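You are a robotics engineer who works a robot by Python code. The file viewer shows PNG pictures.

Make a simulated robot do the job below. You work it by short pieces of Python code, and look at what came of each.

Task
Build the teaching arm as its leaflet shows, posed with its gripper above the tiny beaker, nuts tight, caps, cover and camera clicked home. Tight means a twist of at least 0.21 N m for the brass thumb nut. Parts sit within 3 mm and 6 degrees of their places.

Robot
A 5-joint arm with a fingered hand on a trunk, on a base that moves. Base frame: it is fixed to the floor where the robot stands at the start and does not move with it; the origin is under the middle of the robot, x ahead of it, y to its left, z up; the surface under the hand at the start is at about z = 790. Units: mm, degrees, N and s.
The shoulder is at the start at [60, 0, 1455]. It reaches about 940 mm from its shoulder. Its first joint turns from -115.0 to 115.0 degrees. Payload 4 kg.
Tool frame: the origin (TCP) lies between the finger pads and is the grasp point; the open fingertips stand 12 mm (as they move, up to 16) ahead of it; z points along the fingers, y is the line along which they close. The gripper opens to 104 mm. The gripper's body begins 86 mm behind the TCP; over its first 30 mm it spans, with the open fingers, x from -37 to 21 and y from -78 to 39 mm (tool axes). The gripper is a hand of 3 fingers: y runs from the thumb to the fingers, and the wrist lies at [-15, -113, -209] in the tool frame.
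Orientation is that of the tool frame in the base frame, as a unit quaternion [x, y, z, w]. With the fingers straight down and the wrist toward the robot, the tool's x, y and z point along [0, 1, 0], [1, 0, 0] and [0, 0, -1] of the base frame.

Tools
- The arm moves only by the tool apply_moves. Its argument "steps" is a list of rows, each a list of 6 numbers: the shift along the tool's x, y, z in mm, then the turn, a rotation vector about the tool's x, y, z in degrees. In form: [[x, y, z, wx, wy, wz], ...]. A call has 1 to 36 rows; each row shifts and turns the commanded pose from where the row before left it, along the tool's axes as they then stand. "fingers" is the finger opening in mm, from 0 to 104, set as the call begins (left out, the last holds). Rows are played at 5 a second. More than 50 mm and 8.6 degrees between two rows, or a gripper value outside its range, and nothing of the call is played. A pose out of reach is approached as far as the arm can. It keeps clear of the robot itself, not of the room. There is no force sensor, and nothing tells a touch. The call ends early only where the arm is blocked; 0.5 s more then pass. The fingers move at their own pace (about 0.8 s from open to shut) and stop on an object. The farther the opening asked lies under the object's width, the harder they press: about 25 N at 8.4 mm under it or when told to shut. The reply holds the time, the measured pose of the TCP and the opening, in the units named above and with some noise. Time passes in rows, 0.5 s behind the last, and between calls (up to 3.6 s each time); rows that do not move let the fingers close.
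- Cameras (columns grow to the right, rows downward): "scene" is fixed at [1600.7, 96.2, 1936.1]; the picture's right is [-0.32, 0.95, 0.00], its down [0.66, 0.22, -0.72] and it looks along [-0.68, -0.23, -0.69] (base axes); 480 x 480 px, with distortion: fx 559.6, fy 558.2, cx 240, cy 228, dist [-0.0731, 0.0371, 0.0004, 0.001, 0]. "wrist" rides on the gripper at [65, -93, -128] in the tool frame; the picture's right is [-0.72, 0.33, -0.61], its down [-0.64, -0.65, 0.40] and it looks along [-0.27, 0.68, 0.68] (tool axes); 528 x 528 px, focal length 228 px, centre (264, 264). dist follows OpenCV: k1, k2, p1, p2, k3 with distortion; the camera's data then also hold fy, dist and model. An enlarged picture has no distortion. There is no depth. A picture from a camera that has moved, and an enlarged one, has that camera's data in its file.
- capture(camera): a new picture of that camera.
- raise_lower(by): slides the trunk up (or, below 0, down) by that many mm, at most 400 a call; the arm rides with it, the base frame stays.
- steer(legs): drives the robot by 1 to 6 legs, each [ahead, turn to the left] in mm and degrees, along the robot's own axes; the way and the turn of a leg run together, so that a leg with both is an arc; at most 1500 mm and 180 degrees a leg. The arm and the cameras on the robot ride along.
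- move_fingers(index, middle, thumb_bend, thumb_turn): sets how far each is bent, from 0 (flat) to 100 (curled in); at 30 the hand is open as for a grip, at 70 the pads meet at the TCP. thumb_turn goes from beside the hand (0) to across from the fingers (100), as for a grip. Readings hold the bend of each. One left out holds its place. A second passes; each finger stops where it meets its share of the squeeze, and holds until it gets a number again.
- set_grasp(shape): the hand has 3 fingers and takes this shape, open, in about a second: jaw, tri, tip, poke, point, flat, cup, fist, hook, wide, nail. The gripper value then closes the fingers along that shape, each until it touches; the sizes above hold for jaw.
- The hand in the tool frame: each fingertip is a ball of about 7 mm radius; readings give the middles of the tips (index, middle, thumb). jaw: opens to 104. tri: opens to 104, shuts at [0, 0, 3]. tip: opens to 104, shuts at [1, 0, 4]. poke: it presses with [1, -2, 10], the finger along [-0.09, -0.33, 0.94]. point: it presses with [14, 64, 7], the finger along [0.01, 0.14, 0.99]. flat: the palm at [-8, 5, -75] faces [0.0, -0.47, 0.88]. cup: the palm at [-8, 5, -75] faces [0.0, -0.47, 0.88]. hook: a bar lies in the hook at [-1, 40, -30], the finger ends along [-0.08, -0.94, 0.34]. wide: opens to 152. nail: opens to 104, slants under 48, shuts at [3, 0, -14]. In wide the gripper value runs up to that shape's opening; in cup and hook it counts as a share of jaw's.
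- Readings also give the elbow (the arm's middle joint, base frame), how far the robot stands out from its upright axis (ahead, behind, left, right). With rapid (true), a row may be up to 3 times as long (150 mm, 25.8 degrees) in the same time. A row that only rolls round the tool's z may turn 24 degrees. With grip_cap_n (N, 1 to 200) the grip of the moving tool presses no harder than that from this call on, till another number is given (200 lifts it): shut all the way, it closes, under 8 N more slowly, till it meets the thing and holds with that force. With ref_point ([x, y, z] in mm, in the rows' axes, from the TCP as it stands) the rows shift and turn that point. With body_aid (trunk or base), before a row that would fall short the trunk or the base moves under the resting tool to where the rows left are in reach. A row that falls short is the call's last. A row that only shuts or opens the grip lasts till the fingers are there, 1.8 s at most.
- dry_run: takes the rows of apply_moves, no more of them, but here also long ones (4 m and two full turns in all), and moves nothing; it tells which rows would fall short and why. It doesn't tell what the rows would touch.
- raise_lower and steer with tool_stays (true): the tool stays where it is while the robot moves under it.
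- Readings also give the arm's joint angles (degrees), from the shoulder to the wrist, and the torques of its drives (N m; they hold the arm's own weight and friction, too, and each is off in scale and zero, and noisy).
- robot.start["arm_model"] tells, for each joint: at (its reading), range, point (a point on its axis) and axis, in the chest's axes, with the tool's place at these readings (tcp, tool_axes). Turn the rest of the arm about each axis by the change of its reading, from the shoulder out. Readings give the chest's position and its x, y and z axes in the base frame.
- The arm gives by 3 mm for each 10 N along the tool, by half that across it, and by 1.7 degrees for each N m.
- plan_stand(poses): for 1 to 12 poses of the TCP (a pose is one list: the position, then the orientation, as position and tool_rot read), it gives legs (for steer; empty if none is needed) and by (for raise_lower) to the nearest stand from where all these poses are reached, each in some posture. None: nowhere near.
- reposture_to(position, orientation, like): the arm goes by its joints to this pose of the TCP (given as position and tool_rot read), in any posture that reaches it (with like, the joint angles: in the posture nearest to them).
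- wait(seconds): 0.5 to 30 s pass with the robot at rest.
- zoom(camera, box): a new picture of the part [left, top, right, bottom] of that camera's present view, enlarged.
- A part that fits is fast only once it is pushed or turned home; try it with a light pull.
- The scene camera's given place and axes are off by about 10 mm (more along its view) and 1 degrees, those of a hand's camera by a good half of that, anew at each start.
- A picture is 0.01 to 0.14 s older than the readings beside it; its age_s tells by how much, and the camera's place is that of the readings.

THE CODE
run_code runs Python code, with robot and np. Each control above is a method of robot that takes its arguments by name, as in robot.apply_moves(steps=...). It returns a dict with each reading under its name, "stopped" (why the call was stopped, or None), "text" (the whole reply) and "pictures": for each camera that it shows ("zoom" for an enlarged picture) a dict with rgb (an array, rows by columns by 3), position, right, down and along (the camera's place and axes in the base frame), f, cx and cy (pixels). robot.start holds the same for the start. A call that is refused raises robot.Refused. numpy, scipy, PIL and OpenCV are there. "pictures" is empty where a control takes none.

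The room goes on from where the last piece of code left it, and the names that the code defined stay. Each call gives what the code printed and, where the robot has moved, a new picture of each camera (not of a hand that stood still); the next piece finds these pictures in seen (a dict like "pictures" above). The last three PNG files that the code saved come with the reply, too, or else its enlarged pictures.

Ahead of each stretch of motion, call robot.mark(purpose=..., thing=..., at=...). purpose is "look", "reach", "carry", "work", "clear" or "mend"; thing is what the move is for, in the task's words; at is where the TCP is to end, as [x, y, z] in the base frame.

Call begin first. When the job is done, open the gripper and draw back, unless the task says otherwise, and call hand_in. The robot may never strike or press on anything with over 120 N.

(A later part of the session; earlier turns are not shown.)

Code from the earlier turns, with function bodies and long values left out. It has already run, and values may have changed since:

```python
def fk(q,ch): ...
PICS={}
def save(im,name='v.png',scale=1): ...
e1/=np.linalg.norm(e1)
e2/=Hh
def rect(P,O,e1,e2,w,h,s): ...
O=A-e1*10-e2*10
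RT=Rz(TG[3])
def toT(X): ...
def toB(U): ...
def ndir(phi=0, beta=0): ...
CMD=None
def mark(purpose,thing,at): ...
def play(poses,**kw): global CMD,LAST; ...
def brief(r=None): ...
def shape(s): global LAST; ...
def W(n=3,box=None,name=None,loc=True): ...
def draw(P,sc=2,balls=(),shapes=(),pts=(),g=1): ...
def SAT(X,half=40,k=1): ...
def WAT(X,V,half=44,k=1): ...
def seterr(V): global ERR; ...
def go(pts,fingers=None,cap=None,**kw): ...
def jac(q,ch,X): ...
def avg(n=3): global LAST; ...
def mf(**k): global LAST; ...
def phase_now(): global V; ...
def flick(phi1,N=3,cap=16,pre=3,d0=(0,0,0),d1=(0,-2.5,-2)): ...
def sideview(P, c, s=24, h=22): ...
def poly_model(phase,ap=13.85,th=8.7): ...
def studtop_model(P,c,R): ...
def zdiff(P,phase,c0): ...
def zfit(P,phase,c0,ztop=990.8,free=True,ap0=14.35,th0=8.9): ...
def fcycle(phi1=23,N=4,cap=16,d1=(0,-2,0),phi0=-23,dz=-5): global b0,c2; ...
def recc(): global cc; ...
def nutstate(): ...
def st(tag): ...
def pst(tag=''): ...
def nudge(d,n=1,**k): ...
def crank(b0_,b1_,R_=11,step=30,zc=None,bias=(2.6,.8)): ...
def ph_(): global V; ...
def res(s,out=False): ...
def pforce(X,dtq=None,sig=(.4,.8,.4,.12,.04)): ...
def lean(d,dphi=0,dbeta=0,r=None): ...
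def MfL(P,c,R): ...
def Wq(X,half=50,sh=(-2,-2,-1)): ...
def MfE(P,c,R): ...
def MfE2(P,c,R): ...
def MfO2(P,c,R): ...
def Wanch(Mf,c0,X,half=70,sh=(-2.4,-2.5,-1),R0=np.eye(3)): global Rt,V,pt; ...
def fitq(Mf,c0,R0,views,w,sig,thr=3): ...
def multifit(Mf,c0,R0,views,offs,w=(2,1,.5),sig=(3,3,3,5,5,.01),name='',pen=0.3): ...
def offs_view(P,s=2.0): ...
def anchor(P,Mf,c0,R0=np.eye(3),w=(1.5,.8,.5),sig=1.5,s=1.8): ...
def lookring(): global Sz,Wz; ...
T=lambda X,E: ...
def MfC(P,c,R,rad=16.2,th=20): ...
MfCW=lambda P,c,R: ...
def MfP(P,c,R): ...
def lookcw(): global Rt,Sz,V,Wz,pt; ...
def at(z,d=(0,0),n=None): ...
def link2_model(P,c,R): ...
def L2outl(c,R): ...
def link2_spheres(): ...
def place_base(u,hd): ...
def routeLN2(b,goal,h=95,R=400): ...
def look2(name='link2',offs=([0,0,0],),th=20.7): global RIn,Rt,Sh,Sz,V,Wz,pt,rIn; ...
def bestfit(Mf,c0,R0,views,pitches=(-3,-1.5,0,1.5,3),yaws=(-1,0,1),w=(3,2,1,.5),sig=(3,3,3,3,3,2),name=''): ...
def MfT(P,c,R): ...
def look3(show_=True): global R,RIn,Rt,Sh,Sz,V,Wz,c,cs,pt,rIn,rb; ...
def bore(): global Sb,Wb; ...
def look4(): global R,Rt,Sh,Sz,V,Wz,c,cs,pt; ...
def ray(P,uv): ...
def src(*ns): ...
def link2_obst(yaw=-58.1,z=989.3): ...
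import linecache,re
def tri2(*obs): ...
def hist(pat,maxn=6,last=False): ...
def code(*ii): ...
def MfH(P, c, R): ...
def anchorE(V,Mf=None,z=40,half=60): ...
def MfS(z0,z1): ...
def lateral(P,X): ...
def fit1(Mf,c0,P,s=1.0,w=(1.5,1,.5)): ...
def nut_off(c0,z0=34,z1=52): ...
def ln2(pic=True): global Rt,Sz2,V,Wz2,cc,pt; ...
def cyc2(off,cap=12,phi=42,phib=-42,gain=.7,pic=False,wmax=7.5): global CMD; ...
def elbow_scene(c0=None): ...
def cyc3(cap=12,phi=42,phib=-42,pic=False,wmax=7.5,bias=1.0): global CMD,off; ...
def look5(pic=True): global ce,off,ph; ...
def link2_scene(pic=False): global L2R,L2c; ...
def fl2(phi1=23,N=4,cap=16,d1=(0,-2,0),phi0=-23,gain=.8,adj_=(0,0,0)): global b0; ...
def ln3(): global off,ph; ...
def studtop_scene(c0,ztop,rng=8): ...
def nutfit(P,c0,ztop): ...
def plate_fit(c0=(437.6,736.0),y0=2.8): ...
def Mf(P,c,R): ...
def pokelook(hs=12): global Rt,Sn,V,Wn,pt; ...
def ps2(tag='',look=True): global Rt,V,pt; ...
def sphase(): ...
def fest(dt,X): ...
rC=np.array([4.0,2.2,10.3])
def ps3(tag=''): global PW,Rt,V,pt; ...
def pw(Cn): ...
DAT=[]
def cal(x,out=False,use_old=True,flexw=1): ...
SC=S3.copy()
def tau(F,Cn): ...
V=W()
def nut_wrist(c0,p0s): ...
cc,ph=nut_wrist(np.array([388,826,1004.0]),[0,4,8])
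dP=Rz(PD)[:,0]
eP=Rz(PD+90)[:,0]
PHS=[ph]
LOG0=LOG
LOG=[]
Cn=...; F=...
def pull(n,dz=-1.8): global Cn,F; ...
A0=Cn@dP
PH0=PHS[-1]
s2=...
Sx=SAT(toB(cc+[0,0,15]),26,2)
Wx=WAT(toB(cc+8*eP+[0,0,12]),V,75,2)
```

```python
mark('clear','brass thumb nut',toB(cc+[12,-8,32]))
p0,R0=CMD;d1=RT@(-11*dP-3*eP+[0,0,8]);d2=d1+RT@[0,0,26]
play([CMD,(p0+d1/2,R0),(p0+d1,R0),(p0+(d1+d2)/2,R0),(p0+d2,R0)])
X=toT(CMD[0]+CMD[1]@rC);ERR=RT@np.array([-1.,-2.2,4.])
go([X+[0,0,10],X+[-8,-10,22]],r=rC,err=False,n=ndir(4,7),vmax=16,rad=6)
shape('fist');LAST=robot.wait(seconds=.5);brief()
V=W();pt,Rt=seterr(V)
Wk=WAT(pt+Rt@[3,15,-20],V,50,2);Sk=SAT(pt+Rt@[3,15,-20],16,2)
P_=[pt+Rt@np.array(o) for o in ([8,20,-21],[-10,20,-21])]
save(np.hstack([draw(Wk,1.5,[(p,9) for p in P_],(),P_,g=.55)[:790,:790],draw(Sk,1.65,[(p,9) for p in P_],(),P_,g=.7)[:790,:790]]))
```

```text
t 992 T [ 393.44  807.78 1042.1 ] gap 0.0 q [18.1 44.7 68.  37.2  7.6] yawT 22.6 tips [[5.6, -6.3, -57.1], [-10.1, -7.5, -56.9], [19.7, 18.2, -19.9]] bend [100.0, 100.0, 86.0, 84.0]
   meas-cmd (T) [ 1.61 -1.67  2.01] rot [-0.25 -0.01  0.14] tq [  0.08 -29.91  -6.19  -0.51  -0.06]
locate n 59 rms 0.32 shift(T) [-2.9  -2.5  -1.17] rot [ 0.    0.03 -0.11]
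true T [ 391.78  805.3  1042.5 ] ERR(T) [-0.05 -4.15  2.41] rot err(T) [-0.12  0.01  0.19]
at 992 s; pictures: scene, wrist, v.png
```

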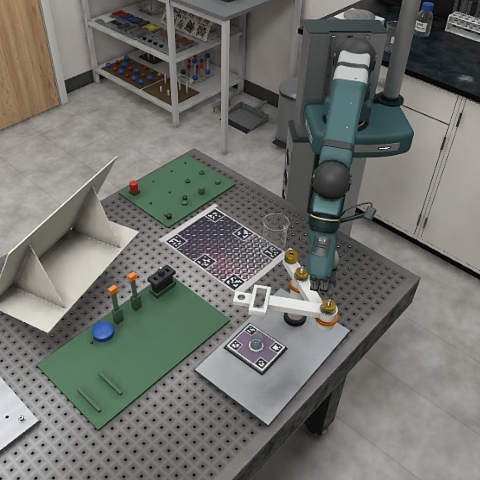

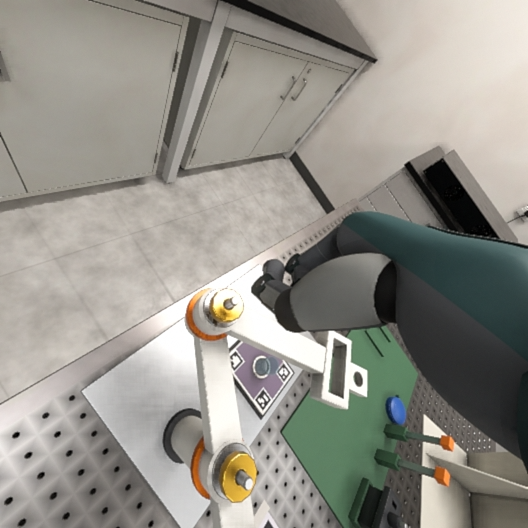

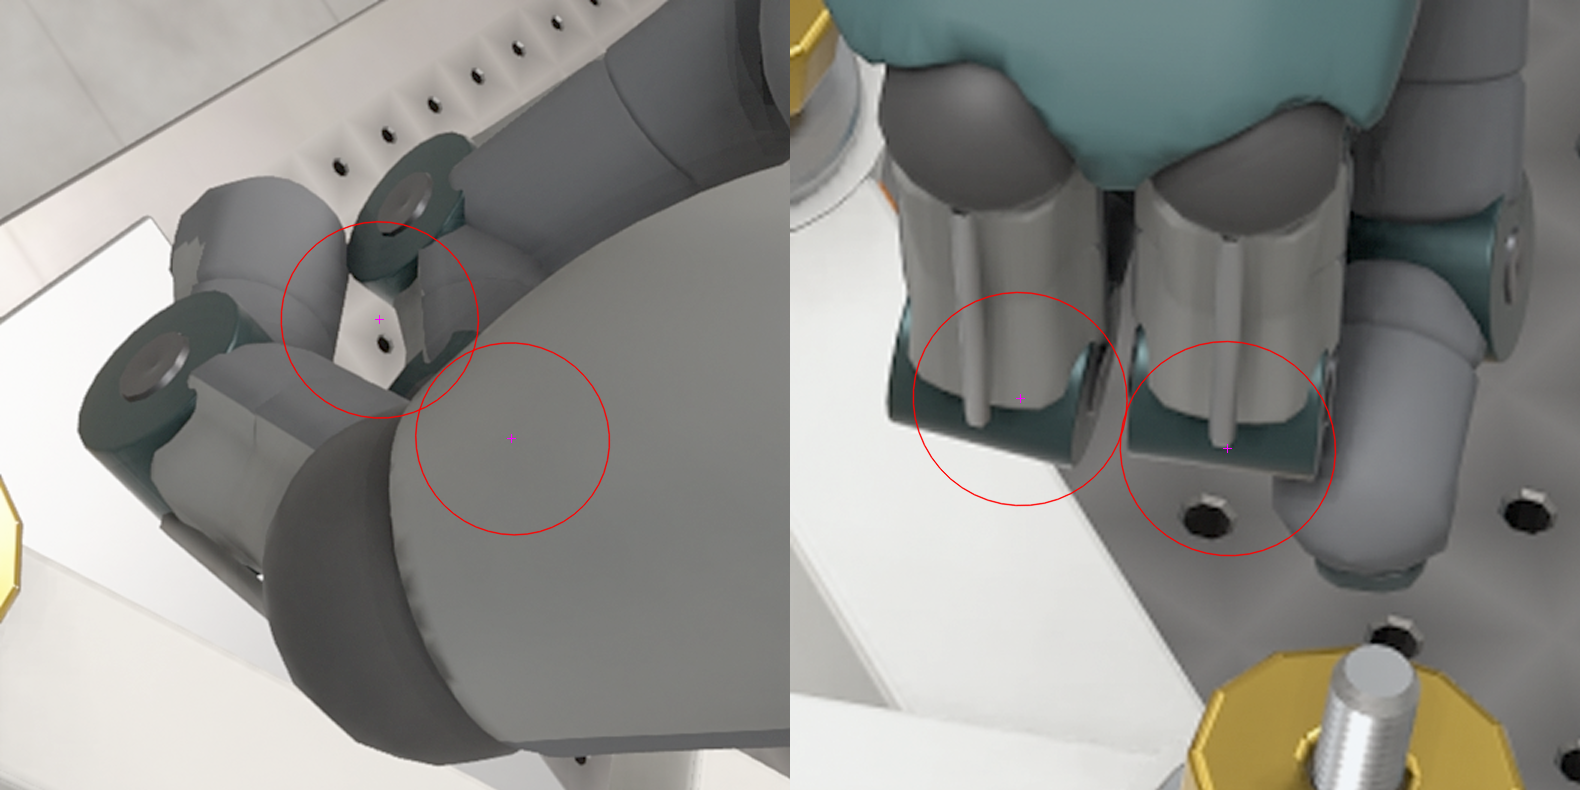

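```python
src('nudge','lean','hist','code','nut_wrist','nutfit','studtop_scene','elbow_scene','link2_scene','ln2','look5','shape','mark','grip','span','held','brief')
print(LAST['text'])
print(hist('.',3,last=True) if False else '')
```

```text
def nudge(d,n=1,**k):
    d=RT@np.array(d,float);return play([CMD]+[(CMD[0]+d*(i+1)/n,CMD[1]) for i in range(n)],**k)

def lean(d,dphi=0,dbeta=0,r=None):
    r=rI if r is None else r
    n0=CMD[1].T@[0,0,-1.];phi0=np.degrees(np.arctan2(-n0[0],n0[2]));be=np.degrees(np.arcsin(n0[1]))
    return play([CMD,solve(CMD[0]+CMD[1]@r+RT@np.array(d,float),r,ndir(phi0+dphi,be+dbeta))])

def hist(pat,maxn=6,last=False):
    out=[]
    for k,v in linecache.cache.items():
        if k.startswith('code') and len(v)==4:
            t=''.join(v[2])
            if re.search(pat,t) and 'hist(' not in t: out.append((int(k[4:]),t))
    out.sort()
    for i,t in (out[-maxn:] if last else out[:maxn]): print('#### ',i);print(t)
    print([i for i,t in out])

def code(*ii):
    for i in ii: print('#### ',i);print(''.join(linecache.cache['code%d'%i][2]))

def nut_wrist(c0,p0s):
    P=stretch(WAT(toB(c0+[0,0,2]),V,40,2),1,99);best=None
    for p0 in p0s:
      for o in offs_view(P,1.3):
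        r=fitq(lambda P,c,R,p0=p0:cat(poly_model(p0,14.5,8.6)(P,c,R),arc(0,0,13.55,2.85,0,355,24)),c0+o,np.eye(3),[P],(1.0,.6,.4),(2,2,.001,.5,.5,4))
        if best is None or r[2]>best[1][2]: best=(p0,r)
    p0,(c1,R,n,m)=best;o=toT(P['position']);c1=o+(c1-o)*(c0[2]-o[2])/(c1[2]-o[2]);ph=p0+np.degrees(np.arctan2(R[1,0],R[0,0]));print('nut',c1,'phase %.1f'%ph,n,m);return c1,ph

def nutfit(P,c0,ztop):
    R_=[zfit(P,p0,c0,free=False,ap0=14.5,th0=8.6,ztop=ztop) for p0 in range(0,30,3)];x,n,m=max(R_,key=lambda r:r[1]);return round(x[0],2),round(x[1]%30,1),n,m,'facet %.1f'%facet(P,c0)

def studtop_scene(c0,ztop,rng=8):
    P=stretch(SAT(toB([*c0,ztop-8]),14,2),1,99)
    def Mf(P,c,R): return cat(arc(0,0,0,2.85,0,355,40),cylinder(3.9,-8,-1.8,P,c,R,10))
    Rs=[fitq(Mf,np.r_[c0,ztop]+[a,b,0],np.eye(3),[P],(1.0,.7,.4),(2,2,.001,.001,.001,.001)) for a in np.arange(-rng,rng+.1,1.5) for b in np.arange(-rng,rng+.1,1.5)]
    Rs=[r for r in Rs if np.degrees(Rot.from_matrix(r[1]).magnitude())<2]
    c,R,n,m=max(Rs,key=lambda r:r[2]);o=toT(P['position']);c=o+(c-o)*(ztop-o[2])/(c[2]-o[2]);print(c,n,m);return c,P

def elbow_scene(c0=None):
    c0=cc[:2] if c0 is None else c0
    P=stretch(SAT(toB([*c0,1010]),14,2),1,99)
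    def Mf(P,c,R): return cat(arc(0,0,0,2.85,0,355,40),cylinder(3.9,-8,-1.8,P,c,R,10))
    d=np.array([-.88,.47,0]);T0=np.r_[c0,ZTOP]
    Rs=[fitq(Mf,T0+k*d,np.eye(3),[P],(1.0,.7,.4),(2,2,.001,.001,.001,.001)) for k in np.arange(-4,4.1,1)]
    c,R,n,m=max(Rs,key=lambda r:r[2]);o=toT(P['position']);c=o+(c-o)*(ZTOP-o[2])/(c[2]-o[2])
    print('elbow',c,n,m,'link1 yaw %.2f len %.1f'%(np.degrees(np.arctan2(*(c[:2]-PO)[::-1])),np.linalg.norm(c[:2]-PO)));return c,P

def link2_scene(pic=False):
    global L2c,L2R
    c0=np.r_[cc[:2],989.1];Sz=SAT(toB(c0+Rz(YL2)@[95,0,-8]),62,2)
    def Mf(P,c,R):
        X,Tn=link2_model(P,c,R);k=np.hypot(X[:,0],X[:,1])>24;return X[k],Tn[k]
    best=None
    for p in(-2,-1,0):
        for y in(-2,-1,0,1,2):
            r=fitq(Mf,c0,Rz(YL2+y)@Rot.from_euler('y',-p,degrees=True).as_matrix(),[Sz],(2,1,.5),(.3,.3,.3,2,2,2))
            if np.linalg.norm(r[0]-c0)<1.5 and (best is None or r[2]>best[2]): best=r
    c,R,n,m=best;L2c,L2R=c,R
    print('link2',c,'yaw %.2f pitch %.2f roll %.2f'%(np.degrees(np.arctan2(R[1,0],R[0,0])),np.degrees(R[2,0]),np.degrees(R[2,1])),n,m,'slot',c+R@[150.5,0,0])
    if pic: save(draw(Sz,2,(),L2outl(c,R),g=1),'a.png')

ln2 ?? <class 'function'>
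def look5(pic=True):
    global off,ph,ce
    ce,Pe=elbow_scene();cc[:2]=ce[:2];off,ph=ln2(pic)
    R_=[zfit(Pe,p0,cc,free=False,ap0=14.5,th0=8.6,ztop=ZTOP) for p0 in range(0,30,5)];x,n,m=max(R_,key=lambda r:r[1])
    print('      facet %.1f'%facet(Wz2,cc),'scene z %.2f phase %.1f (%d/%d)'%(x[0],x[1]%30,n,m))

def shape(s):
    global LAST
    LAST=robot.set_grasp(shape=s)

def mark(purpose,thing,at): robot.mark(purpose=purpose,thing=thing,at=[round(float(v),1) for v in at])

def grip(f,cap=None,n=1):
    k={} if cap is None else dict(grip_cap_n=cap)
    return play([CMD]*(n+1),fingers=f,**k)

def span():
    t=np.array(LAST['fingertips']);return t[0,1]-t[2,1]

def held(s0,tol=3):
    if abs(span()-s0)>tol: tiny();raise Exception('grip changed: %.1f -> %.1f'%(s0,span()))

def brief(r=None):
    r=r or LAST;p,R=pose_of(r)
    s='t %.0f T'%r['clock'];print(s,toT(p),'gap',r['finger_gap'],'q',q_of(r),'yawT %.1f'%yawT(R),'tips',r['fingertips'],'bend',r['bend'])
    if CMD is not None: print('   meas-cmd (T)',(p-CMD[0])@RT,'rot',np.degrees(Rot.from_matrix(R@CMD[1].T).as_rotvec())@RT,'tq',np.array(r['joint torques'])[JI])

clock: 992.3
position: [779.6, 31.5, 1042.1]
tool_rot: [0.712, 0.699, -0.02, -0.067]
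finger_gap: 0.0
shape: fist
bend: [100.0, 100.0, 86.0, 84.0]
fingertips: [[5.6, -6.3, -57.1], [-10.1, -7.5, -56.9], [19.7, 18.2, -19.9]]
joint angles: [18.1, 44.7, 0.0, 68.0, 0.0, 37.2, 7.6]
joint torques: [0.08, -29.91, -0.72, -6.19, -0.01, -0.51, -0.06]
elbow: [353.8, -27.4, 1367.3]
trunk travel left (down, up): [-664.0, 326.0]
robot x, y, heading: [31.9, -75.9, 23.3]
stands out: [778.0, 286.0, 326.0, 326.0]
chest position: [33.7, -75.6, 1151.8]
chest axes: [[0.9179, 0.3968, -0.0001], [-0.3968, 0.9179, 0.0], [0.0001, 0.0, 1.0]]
at 992 s; pictures: none, as the robot has not moved
```

```python
save(rect(PICS['w2L'],O,e1,e2,420,300,3.6))
V=W()
save(V['rgb'])
```

```text
locate n 59 rms 0.32 shift(T) [-2.89 -2.51 -1.17] rot [ 0.    0.03 -0.11]
at 992 s; pictures: v.png
```

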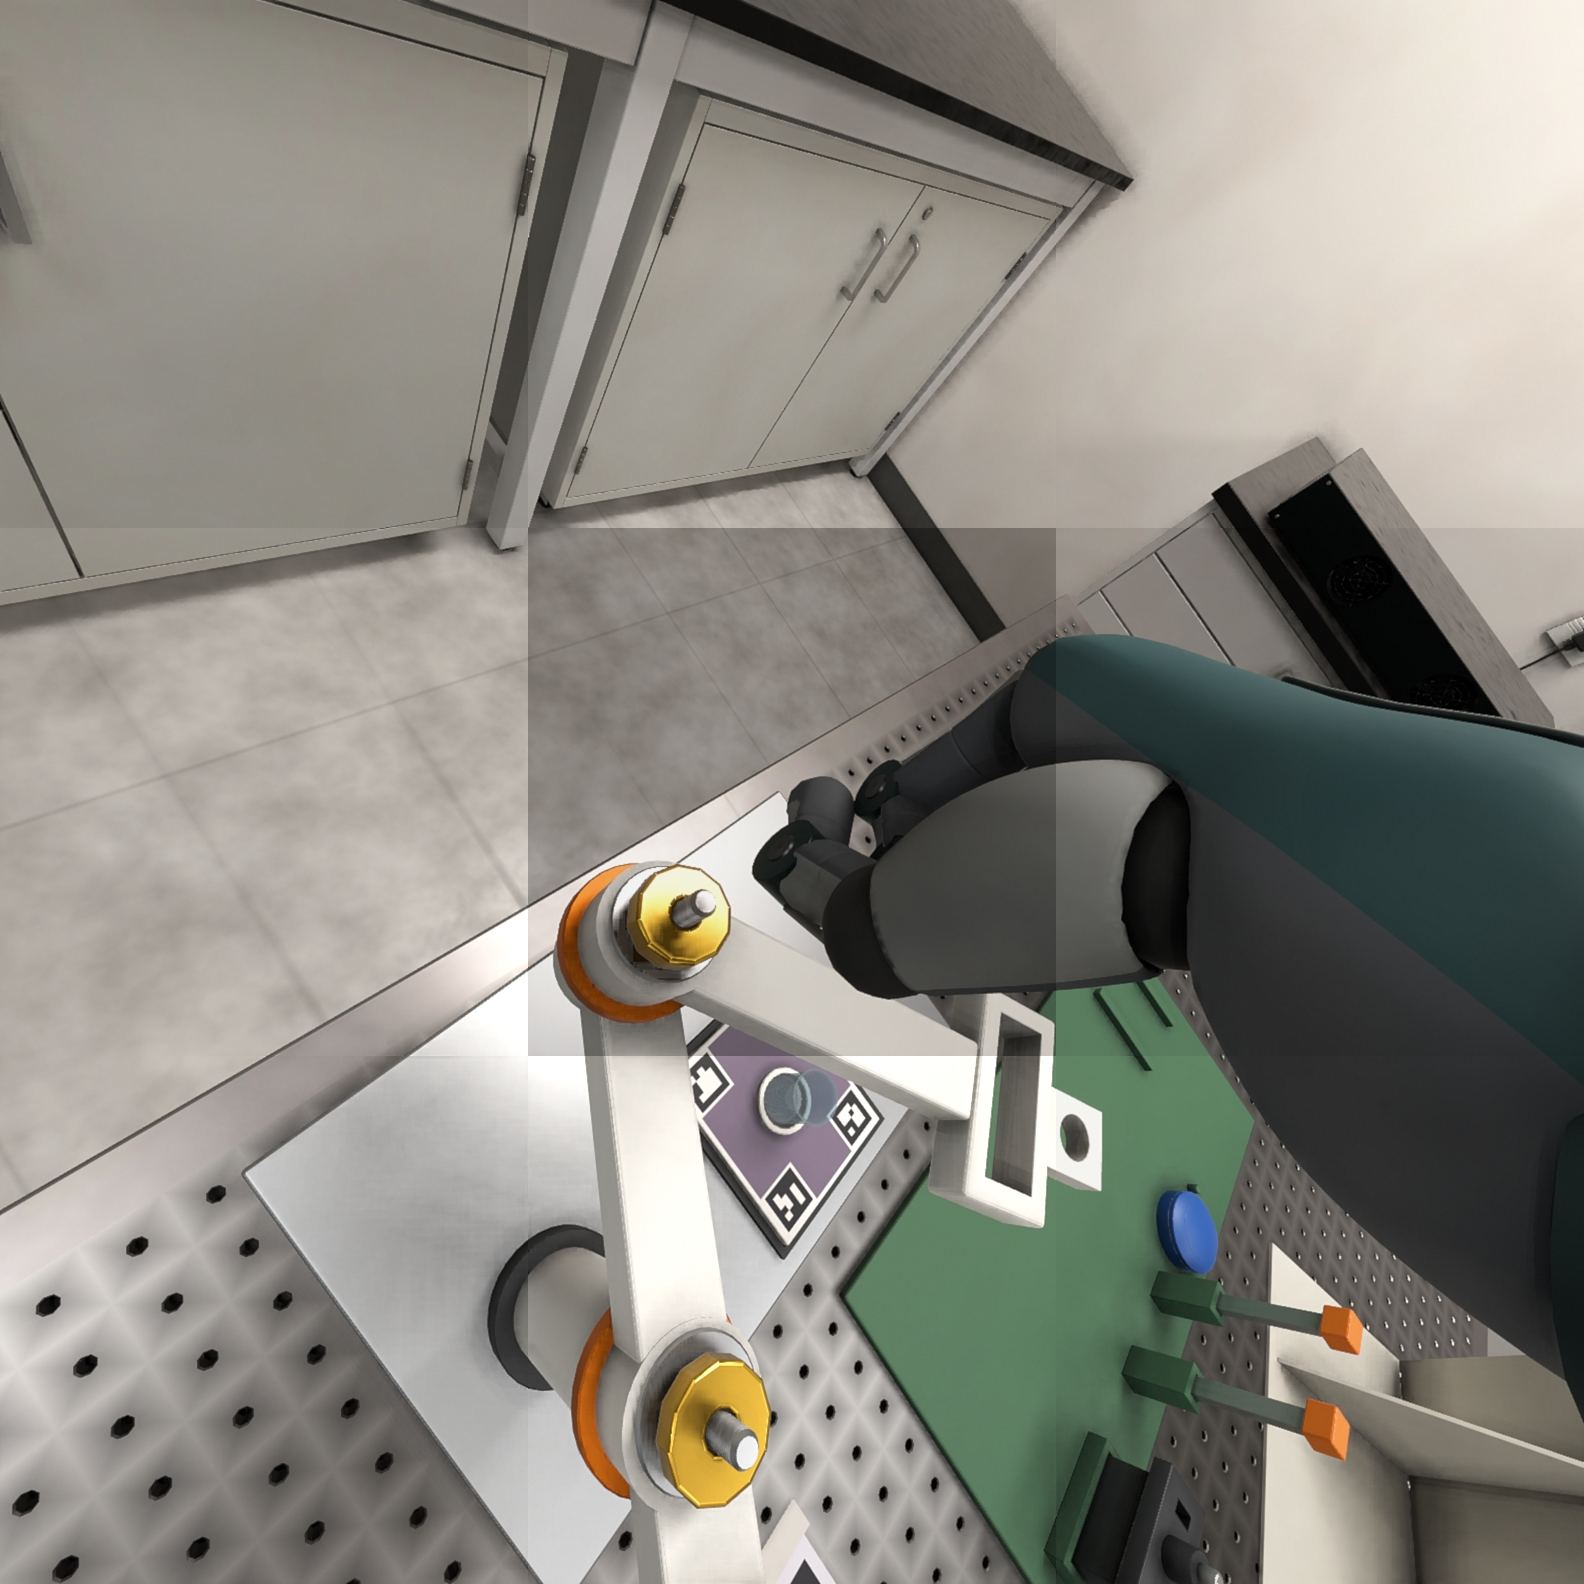

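```python
save(rect(PICS['w2L'],O,e1,e2,420,300,3.6),'a.png')
ks=sorted(int(k[4:]) for k in linecache.cache if k.startswith('code') and k[4:].isdigit())
print(ks[-5:])
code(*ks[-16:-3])
```

```text
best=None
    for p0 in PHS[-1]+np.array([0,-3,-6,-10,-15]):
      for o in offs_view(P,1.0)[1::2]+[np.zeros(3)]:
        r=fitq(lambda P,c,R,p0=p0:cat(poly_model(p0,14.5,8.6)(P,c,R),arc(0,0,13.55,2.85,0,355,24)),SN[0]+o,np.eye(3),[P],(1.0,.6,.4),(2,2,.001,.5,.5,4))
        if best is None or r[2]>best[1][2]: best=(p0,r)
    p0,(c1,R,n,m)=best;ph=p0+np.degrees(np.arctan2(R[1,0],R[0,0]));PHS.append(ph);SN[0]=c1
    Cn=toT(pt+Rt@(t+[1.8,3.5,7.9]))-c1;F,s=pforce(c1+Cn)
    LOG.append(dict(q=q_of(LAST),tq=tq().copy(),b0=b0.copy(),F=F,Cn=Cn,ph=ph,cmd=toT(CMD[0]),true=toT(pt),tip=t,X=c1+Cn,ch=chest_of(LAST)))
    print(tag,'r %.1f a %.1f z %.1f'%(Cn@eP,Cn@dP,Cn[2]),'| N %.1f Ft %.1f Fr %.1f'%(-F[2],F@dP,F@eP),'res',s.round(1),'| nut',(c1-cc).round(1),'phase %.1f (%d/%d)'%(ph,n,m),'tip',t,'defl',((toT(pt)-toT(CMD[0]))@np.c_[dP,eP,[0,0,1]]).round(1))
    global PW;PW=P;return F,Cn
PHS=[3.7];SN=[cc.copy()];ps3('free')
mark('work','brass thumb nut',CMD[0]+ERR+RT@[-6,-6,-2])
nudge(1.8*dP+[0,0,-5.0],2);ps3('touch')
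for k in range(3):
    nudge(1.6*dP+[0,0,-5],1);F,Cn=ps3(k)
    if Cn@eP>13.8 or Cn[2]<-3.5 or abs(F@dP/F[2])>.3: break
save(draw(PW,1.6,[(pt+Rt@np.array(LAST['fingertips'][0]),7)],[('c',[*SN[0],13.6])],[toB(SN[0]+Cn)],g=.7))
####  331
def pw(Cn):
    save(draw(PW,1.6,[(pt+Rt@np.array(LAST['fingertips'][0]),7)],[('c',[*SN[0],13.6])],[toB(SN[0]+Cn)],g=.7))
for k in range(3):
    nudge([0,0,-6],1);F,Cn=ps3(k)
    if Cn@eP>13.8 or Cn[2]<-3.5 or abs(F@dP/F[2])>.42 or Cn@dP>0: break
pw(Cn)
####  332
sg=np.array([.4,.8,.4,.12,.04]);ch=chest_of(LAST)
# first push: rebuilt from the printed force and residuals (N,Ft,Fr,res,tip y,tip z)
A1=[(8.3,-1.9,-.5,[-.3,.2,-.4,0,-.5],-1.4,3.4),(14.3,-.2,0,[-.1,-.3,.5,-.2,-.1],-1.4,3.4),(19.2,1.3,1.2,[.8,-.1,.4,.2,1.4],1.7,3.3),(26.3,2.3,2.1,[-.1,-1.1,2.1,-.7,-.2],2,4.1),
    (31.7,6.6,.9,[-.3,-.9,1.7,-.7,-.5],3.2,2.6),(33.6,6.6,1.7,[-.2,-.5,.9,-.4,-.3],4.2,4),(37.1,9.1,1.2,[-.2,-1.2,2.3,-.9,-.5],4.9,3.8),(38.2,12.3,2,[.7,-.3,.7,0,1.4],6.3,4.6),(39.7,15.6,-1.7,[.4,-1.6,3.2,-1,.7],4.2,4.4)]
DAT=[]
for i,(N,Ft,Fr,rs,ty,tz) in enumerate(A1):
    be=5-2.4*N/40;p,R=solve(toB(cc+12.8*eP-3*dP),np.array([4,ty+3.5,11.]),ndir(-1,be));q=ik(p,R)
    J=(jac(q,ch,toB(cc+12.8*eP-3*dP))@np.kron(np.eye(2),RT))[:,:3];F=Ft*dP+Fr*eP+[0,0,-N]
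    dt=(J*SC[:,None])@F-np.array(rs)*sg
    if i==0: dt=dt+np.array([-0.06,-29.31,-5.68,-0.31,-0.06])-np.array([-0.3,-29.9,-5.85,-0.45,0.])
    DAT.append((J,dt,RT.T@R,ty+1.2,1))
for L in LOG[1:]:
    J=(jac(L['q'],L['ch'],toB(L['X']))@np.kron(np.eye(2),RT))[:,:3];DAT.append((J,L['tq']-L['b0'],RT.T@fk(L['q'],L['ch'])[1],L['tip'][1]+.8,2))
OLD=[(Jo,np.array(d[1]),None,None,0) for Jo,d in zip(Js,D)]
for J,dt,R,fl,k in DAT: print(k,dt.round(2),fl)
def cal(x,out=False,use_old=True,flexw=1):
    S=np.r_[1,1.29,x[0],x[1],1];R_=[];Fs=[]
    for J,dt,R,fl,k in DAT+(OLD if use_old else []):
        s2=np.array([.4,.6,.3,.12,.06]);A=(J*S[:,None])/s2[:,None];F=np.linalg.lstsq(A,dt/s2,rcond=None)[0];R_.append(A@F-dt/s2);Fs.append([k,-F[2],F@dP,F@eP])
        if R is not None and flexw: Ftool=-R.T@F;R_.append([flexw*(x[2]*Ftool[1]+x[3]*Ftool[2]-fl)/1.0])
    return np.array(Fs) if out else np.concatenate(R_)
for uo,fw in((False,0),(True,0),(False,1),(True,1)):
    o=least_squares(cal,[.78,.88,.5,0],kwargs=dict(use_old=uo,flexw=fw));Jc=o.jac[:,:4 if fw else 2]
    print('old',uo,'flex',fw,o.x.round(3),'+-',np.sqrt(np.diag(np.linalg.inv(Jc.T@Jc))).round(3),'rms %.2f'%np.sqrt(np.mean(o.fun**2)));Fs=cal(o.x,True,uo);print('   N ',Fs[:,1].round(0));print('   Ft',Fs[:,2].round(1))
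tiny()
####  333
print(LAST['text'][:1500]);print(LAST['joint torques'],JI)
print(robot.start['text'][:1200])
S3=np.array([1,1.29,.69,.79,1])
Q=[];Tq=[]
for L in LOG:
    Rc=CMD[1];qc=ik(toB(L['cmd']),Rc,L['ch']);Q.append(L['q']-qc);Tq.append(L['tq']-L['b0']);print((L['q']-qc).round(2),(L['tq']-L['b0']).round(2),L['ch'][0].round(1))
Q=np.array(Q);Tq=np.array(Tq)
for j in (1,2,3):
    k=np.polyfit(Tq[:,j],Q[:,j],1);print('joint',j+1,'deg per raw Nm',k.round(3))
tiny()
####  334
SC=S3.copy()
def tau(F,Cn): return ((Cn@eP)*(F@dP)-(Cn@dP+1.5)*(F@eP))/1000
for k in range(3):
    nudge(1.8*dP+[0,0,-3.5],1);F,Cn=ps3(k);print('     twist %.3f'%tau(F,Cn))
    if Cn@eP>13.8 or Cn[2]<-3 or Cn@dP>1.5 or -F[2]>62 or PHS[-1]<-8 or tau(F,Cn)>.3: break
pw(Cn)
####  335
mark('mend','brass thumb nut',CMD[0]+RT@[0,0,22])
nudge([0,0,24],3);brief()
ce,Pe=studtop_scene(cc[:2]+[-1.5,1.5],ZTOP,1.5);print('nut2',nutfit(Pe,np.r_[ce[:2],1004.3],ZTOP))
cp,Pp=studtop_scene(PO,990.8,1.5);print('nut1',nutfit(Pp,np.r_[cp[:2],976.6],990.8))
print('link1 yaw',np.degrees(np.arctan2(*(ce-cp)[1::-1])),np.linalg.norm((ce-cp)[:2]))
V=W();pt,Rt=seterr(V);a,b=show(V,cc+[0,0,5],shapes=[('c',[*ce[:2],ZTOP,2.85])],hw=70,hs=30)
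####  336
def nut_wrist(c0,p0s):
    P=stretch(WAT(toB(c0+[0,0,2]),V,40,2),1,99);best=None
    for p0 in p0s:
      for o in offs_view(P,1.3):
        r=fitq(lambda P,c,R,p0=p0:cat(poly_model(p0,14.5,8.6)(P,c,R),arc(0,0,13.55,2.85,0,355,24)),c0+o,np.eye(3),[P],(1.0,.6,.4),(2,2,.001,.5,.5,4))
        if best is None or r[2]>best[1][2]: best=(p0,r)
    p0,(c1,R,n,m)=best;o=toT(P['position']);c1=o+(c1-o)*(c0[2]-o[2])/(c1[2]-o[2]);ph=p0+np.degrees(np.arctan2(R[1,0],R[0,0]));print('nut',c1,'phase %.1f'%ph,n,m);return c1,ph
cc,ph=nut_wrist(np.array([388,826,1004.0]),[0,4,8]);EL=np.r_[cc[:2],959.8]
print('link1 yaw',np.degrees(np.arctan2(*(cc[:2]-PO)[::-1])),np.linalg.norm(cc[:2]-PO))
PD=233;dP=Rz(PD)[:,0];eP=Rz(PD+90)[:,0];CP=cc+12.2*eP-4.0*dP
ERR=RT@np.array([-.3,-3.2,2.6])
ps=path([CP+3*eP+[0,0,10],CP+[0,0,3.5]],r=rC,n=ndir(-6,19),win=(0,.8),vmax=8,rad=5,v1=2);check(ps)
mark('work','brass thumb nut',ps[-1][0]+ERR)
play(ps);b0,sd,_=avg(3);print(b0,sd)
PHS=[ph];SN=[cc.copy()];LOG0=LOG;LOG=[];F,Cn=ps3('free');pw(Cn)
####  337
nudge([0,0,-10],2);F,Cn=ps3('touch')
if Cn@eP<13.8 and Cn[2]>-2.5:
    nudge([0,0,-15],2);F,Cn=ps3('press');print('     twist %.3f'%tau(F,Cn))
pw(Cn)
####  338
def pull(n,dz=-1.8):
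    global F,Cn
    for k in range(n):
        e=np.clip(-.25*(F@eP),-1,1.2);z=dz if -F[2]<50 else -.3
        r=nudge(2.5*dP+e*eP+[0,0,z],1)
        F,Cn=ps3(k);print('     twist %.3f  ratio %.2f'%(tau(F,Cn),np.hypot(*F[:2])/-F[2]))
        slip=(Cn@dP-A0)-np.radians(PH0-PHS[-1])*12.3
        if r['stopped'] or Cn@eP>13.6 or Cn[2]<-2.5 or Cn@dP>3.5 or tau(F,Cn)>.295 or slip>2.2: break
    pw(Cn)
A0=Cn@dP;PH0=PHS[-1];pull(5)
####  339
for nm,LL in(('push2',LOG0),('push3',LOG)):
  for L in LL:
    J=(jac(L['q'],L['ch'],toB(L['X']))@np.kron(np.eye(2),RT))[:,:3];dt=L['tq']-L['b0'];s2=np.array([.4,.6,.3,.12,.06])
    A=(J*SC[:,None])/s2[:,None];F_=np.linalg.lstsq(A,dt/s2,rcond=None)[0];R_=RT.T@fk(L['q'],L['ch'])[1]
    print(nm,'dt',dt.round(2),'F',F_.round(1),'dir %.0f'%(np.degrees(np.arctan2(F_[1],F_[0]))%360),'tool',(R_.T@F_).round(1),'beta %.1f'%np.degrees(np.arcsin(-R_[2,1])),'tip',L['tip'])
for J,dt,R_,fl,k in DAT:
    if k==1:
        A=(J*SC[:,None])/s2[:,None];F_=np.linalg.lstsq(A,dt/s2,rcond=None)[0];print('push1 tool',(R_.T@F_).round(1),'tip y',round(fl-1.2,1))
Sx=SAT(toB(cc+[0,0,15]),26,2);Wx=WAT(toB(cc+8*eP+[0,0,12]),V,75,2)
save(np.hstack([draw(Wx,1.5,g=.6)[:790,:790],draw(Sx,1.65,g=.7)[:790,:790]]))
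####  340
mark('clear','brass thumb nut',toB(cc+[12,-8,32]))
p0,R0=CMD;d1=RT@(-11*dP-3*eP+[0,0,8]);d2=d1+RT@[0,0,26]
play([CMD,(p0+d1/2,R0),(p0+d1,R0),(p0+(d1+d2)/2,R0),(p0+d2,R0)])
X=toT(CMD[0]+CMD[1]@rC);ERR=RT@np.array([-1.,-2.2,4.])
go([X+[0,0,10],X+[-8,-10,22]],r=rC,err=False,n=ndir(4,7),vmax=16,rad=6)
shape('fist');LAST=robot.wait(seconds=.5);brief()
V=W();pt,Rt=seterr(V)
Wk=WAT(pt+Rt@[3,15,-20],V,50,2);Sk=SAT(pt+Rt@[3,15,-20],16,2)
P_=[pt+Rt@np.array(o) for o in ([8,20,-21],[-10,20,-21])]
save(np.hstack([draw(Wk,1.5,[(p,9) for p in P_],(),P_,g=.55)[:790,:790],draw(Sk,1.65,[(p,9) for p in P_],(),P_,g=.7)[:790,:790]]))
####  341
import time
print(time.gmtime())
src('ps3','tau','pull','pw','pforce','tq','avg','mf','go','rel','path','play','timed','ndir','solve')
at 992 s; pictures: a.png
```

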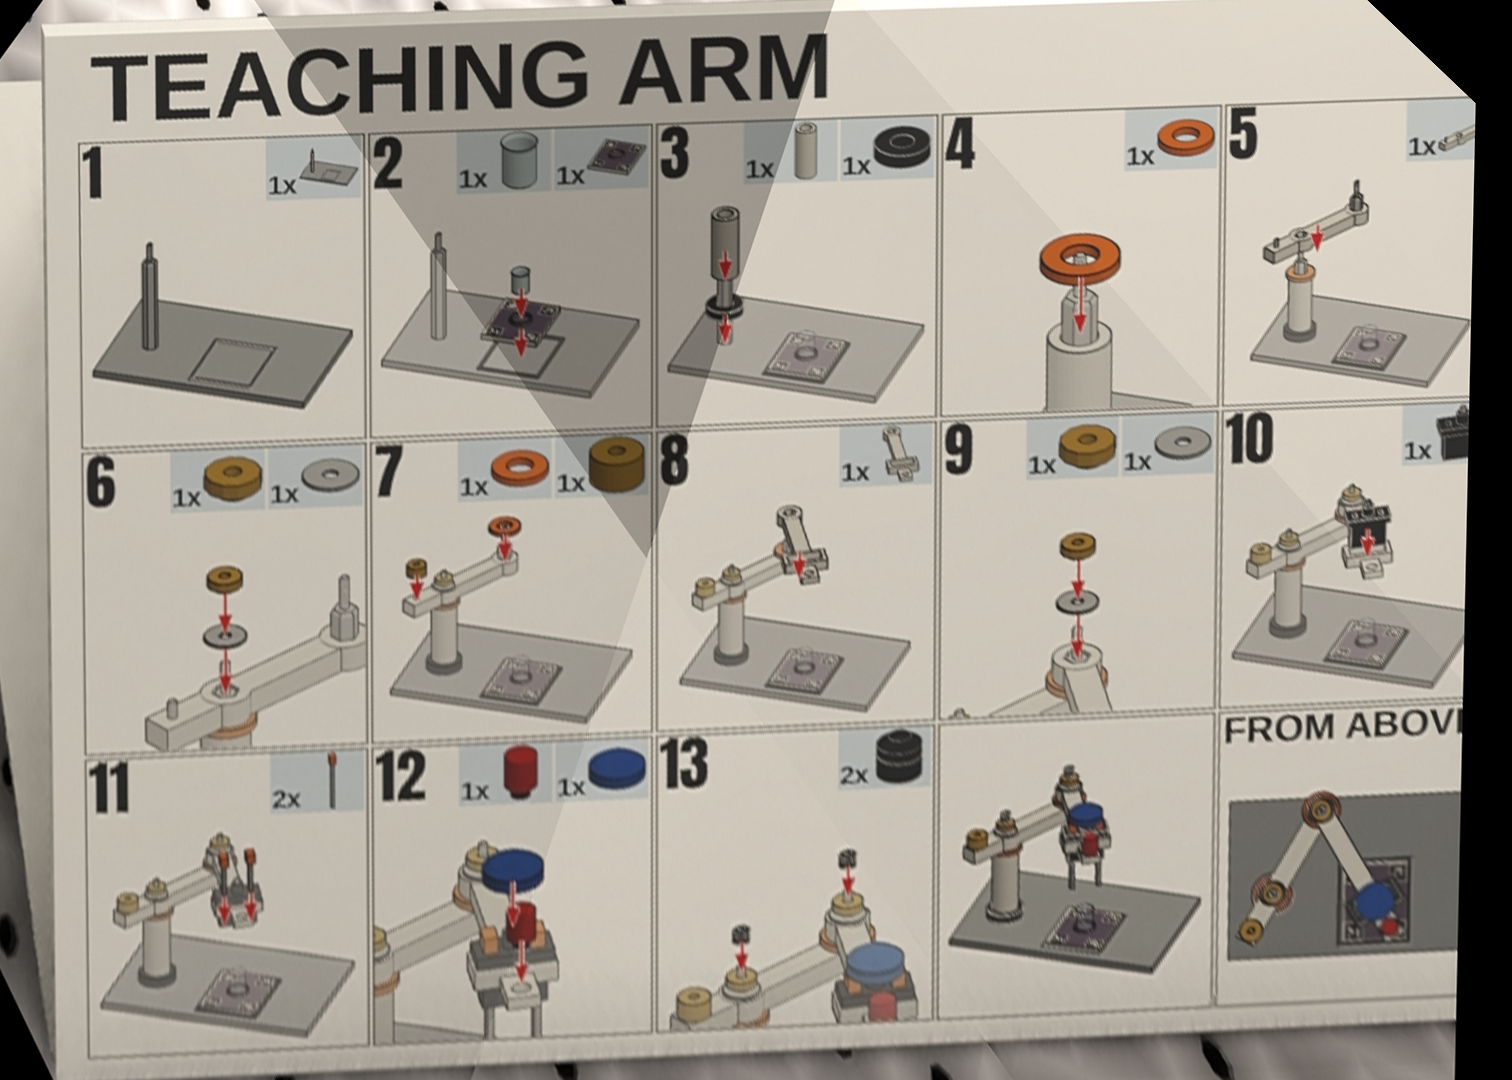

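```python
mark('work','brass thumb nut',CMD[0]+ERR)
mf(thumb_bend=100,thumb_turn=100)
V=W();pt,Rt=seterr(V)
Wk=WAT(pt+Rt@[3,15,-25],V,55,2);Sk=SAT(pt+Rt@[3,15,-25],16,2)
P_=[pt+Rt@np.array(o) for o in ([8,19,-27],[-11,19,-27])]
T_=[pt+Rt@np.array(o) for o in LAST['fingertips']]
save(np.hstack([draw(Wk,1.5,[(p,8) for p in P_],(),P_+T_,g=.55)[:790,:790],draw(Sk,1.65,[(p,8) for p in P_],(),P_+T_,g=.7)[:790,:790]]))
```

```text
bend [100.0, 100.0, 90.0, 85.0] [[5.6, -2.0, -58.7], [-10.1, -7.5, -56.9], [18.0, 24.8, -22.8]] tq [ -0.22 -30.44  -6.24  -0.54   0.  ]
locate n 59 rms 0.32 shift(T) [-2.92 -2.57 -1.19] rot [ 0.01  0.03 -0.1 ]
true T [ 391.76  805.25 1042.49] ERR(T) [-0.07 -4.2   2.4 ] rot err(T) [-0.12  0.    0.19]
at 993 s; pictures: scene, wrist, v.png
```

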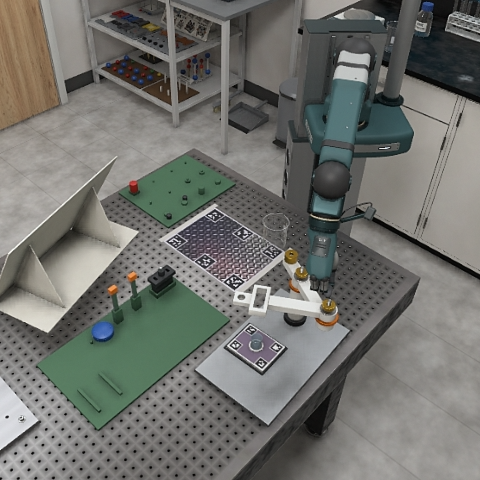

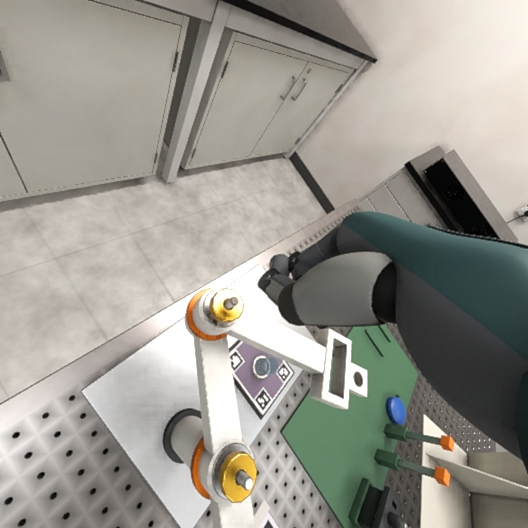

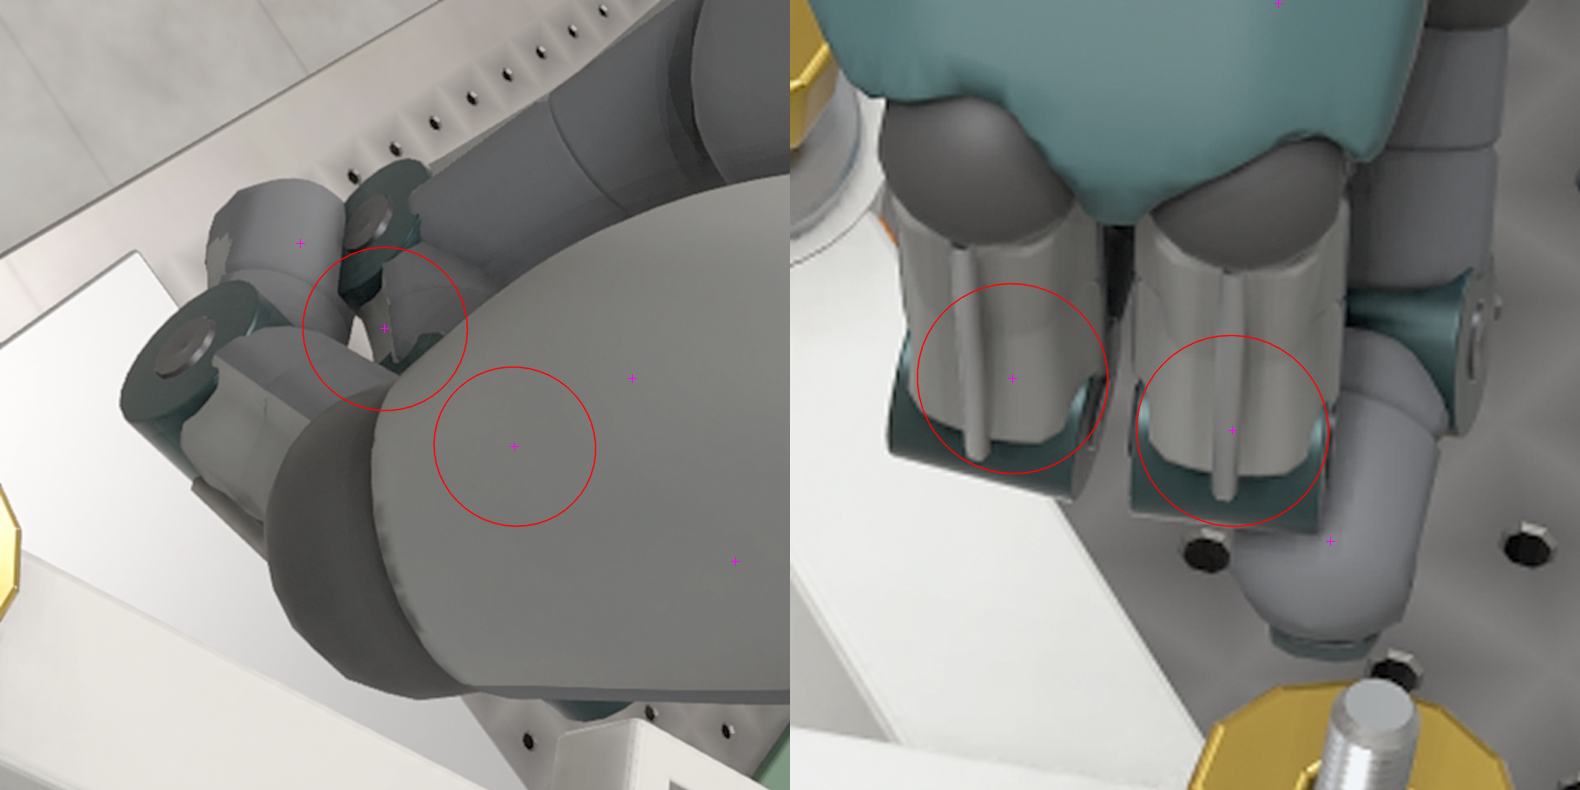

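```python
mf(thumb_bend=0,thumb_turn=0)
V=W();pt,Rt=seterr(V)
Wk=WAT(pt+Rt@[8,10,-30],V,75,2);Sk=SAT(pt+Rt@[12,15,-25],24,2)
P_=[pt+Rt@np.array(o) for o in ([8,19,-27],[-11,19,-27])]
T_=[pt+Rt@np.array(o) for o in LAST['fingertips']]
save(np.hstack([draw(Wk,1.5,[(p,8) for p in P_],(),P_+T_,g=.55)[:790,:790],draw(Sk,1.65,[(p,8) for p in P_],(),P_+T_,g=.7)[:790,:790]]))
```

```text
bend [100.0, 100.0, 35.0, 64.0] [[5.9, -4.7, -58.5], [-10.1, -7.5, -56.9], [53.0, -59.1, -10.2]] tq [ -0.22 -30.26  -5.97  -0.51  -0.01]
locate n 63 rms 0.30 shift(T) [-2.88 -2.54 -1.21] rot [ 0.    0.02 -0.11]
true T [ 391.79  805.27 1042.46] ERR(T) [-0.04 -4.18  2.37] rot err(T) [-0.12  0.01  0.19]
at 995 s; pictures: scene, wrist, v.png
```

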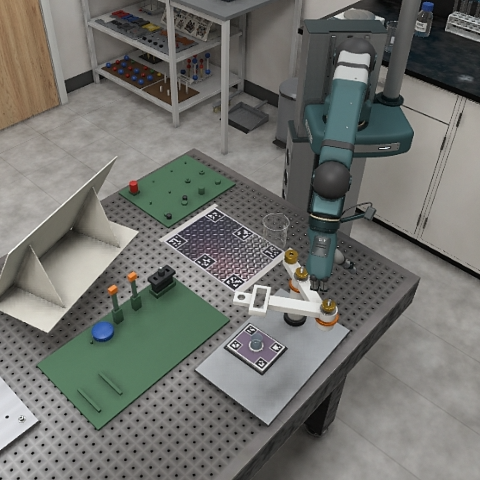

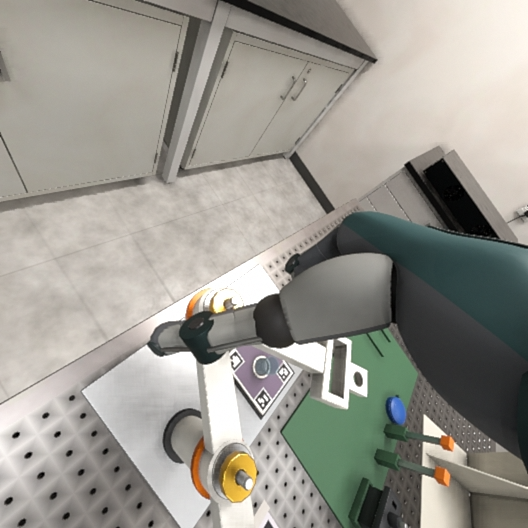

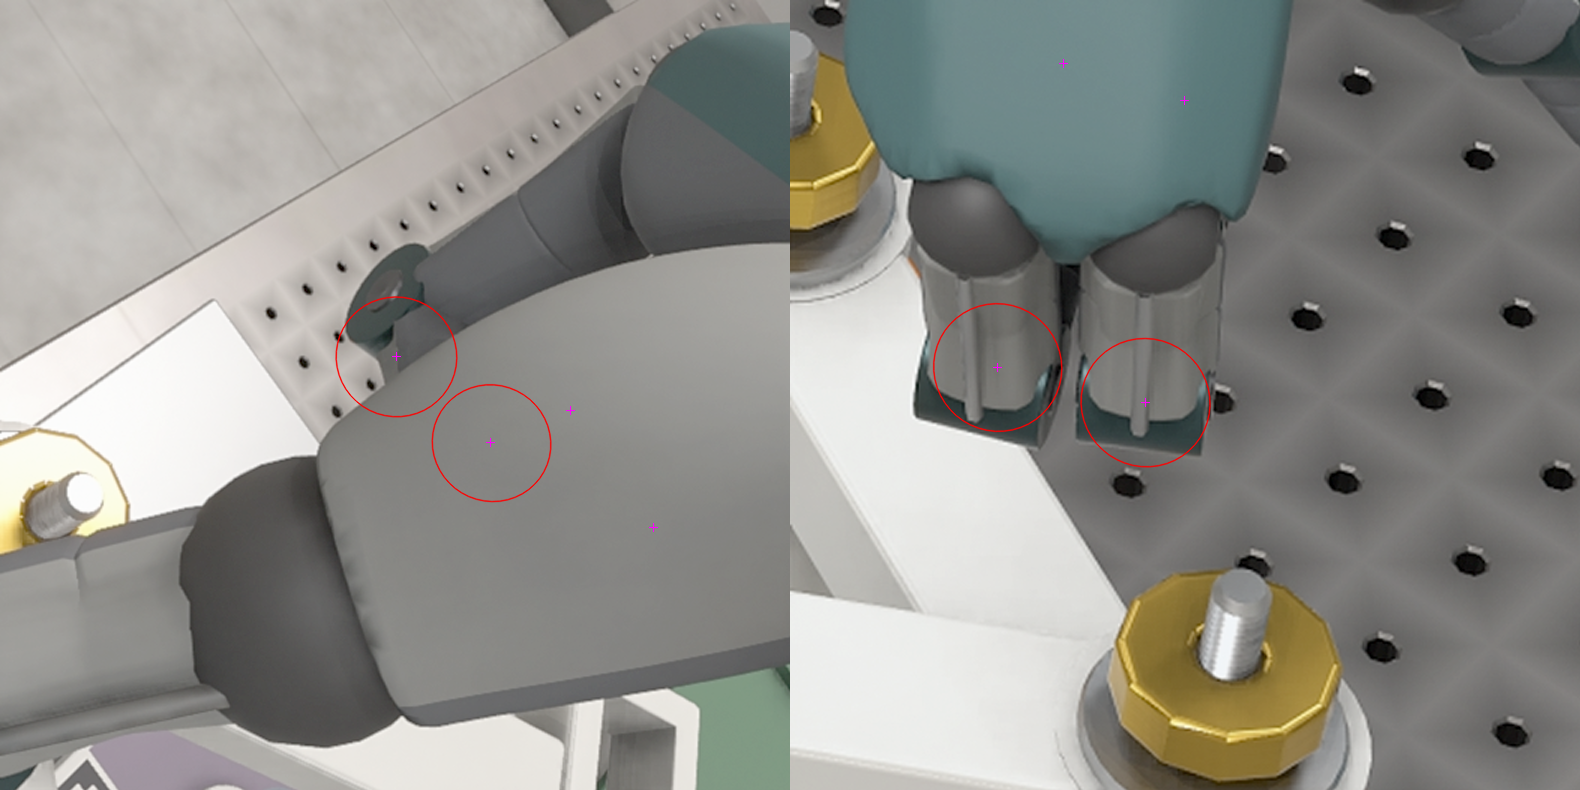

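```python
LAST=robot.wait(seconds=.5);brief()
V=W();pt,Rt=seterr(V)
Wk=WAT(pt+Rt@[8,10,-30],V,75,2);Sk=SAT(pt+Rt@[12,15,-25],24,2)
P_=[pt+Rt@np.array(o) for o in ([8,19,-27],[-11,19,-27])]
T_=[pt+Rt@np.array(o) for o in LAST['fingertips']]
save(np.hstack([draw(Wk,1.5,[(p,8) for p in P_],(),P_+T_,g=.55)[:790,:790],draw(Sk,1.65,[(p,8) for p in P_],(),P_+T_,g=.7)[:790,:790]]))
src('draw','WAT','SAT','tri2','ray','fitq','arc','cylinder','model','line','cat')
```

```text
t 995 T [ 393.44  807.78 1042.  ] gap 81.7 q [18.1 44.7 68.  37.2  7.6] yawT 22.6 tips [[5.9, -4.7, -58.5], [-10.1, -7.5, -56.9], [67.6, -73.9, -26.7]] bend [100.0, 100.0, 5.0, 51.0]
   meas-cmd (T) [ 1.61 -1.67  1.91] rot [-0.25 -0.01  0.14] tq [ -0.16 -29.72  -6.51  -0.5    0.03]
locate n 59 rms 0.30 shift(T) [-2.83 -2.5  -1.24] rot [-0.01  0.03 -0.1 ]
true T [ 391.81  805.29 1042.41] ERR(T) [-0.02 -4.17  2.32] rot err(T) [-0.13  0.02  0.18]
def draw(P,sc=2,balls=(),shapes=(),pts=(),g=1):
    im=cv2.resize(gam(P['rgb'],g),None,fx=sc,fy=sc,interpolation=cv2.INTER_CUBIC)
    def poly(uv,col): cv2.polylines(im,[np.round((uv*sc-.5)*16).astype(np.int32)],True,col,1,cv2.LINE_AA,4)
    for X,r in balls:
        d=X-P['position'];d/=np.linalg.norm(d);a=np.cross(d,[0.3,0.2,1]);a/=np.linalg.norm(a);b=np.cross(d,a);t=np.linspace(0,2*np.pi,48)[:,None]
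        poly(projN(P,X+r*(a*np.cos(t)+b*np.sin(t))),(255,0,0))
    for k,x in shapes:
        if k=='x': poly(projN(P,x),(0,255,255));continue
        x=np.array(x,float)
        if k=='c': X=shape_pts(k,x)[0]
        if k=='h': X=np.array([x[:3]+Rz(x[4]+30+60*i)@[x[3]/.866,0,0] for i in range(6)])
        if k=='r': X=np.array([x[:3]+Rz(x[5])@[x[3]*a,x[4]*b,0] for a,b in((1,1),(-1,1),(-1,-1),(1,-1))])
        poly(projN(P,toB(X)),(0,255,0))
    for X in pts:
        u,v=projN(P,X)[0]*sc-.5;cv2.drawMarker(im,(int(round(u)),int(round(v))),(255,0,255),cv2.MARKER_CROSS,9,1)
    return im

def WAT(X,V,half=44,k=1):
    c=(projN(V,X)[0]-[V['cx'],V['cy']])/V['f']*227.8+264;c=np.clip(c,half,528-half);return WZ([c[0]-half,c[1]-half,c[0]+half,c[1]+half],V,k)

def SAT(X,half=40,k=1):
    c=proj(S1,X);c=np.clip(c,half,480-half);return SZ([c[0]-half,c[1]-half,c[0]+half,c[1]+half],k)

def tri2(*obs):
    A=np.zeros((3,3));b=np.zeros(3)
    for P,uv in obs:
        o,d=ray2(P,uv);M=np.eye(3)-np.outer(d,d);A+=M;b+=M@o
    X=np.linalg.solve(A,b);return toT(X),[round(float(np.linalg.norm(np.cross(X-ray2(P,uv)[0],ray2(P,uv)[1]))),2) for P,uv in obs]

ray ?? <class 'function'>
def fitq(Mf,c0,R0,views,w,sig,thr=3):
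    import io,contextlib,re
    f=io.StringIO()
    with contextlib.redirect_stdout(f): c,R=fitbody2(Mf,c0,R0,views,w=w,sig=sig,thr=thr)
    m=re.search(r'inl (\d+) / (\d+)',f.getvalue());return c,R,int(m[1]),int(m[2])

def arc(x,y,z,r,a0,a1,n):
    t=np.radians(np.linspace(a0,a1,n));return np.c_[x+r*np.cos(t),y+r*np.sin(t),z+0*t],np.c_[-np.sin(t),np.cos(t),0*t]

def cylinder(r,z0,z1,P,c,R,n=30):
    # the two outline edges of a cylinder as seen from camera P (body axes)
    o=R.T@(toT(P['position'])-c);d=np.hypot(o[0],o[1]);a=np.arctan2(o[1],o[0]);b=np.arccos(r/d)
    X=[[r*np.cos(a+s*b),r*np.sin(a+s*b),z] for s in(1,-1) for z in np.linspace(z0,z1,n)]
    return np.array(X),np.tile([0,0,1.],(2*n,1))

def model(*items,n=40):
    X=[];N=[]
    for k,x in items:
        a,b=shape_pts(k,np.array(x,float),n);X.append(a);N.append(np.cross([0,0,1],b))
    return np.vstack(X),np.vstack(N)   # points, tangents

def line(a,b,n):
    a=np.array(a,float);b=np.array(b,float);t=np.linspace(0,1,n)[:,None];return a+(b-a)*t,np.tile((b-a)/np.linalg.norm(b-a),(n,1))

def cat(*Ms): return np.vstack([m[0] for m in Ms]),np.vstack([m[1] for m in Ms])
at 995 s; pictures: scene, wrist, v.png
```

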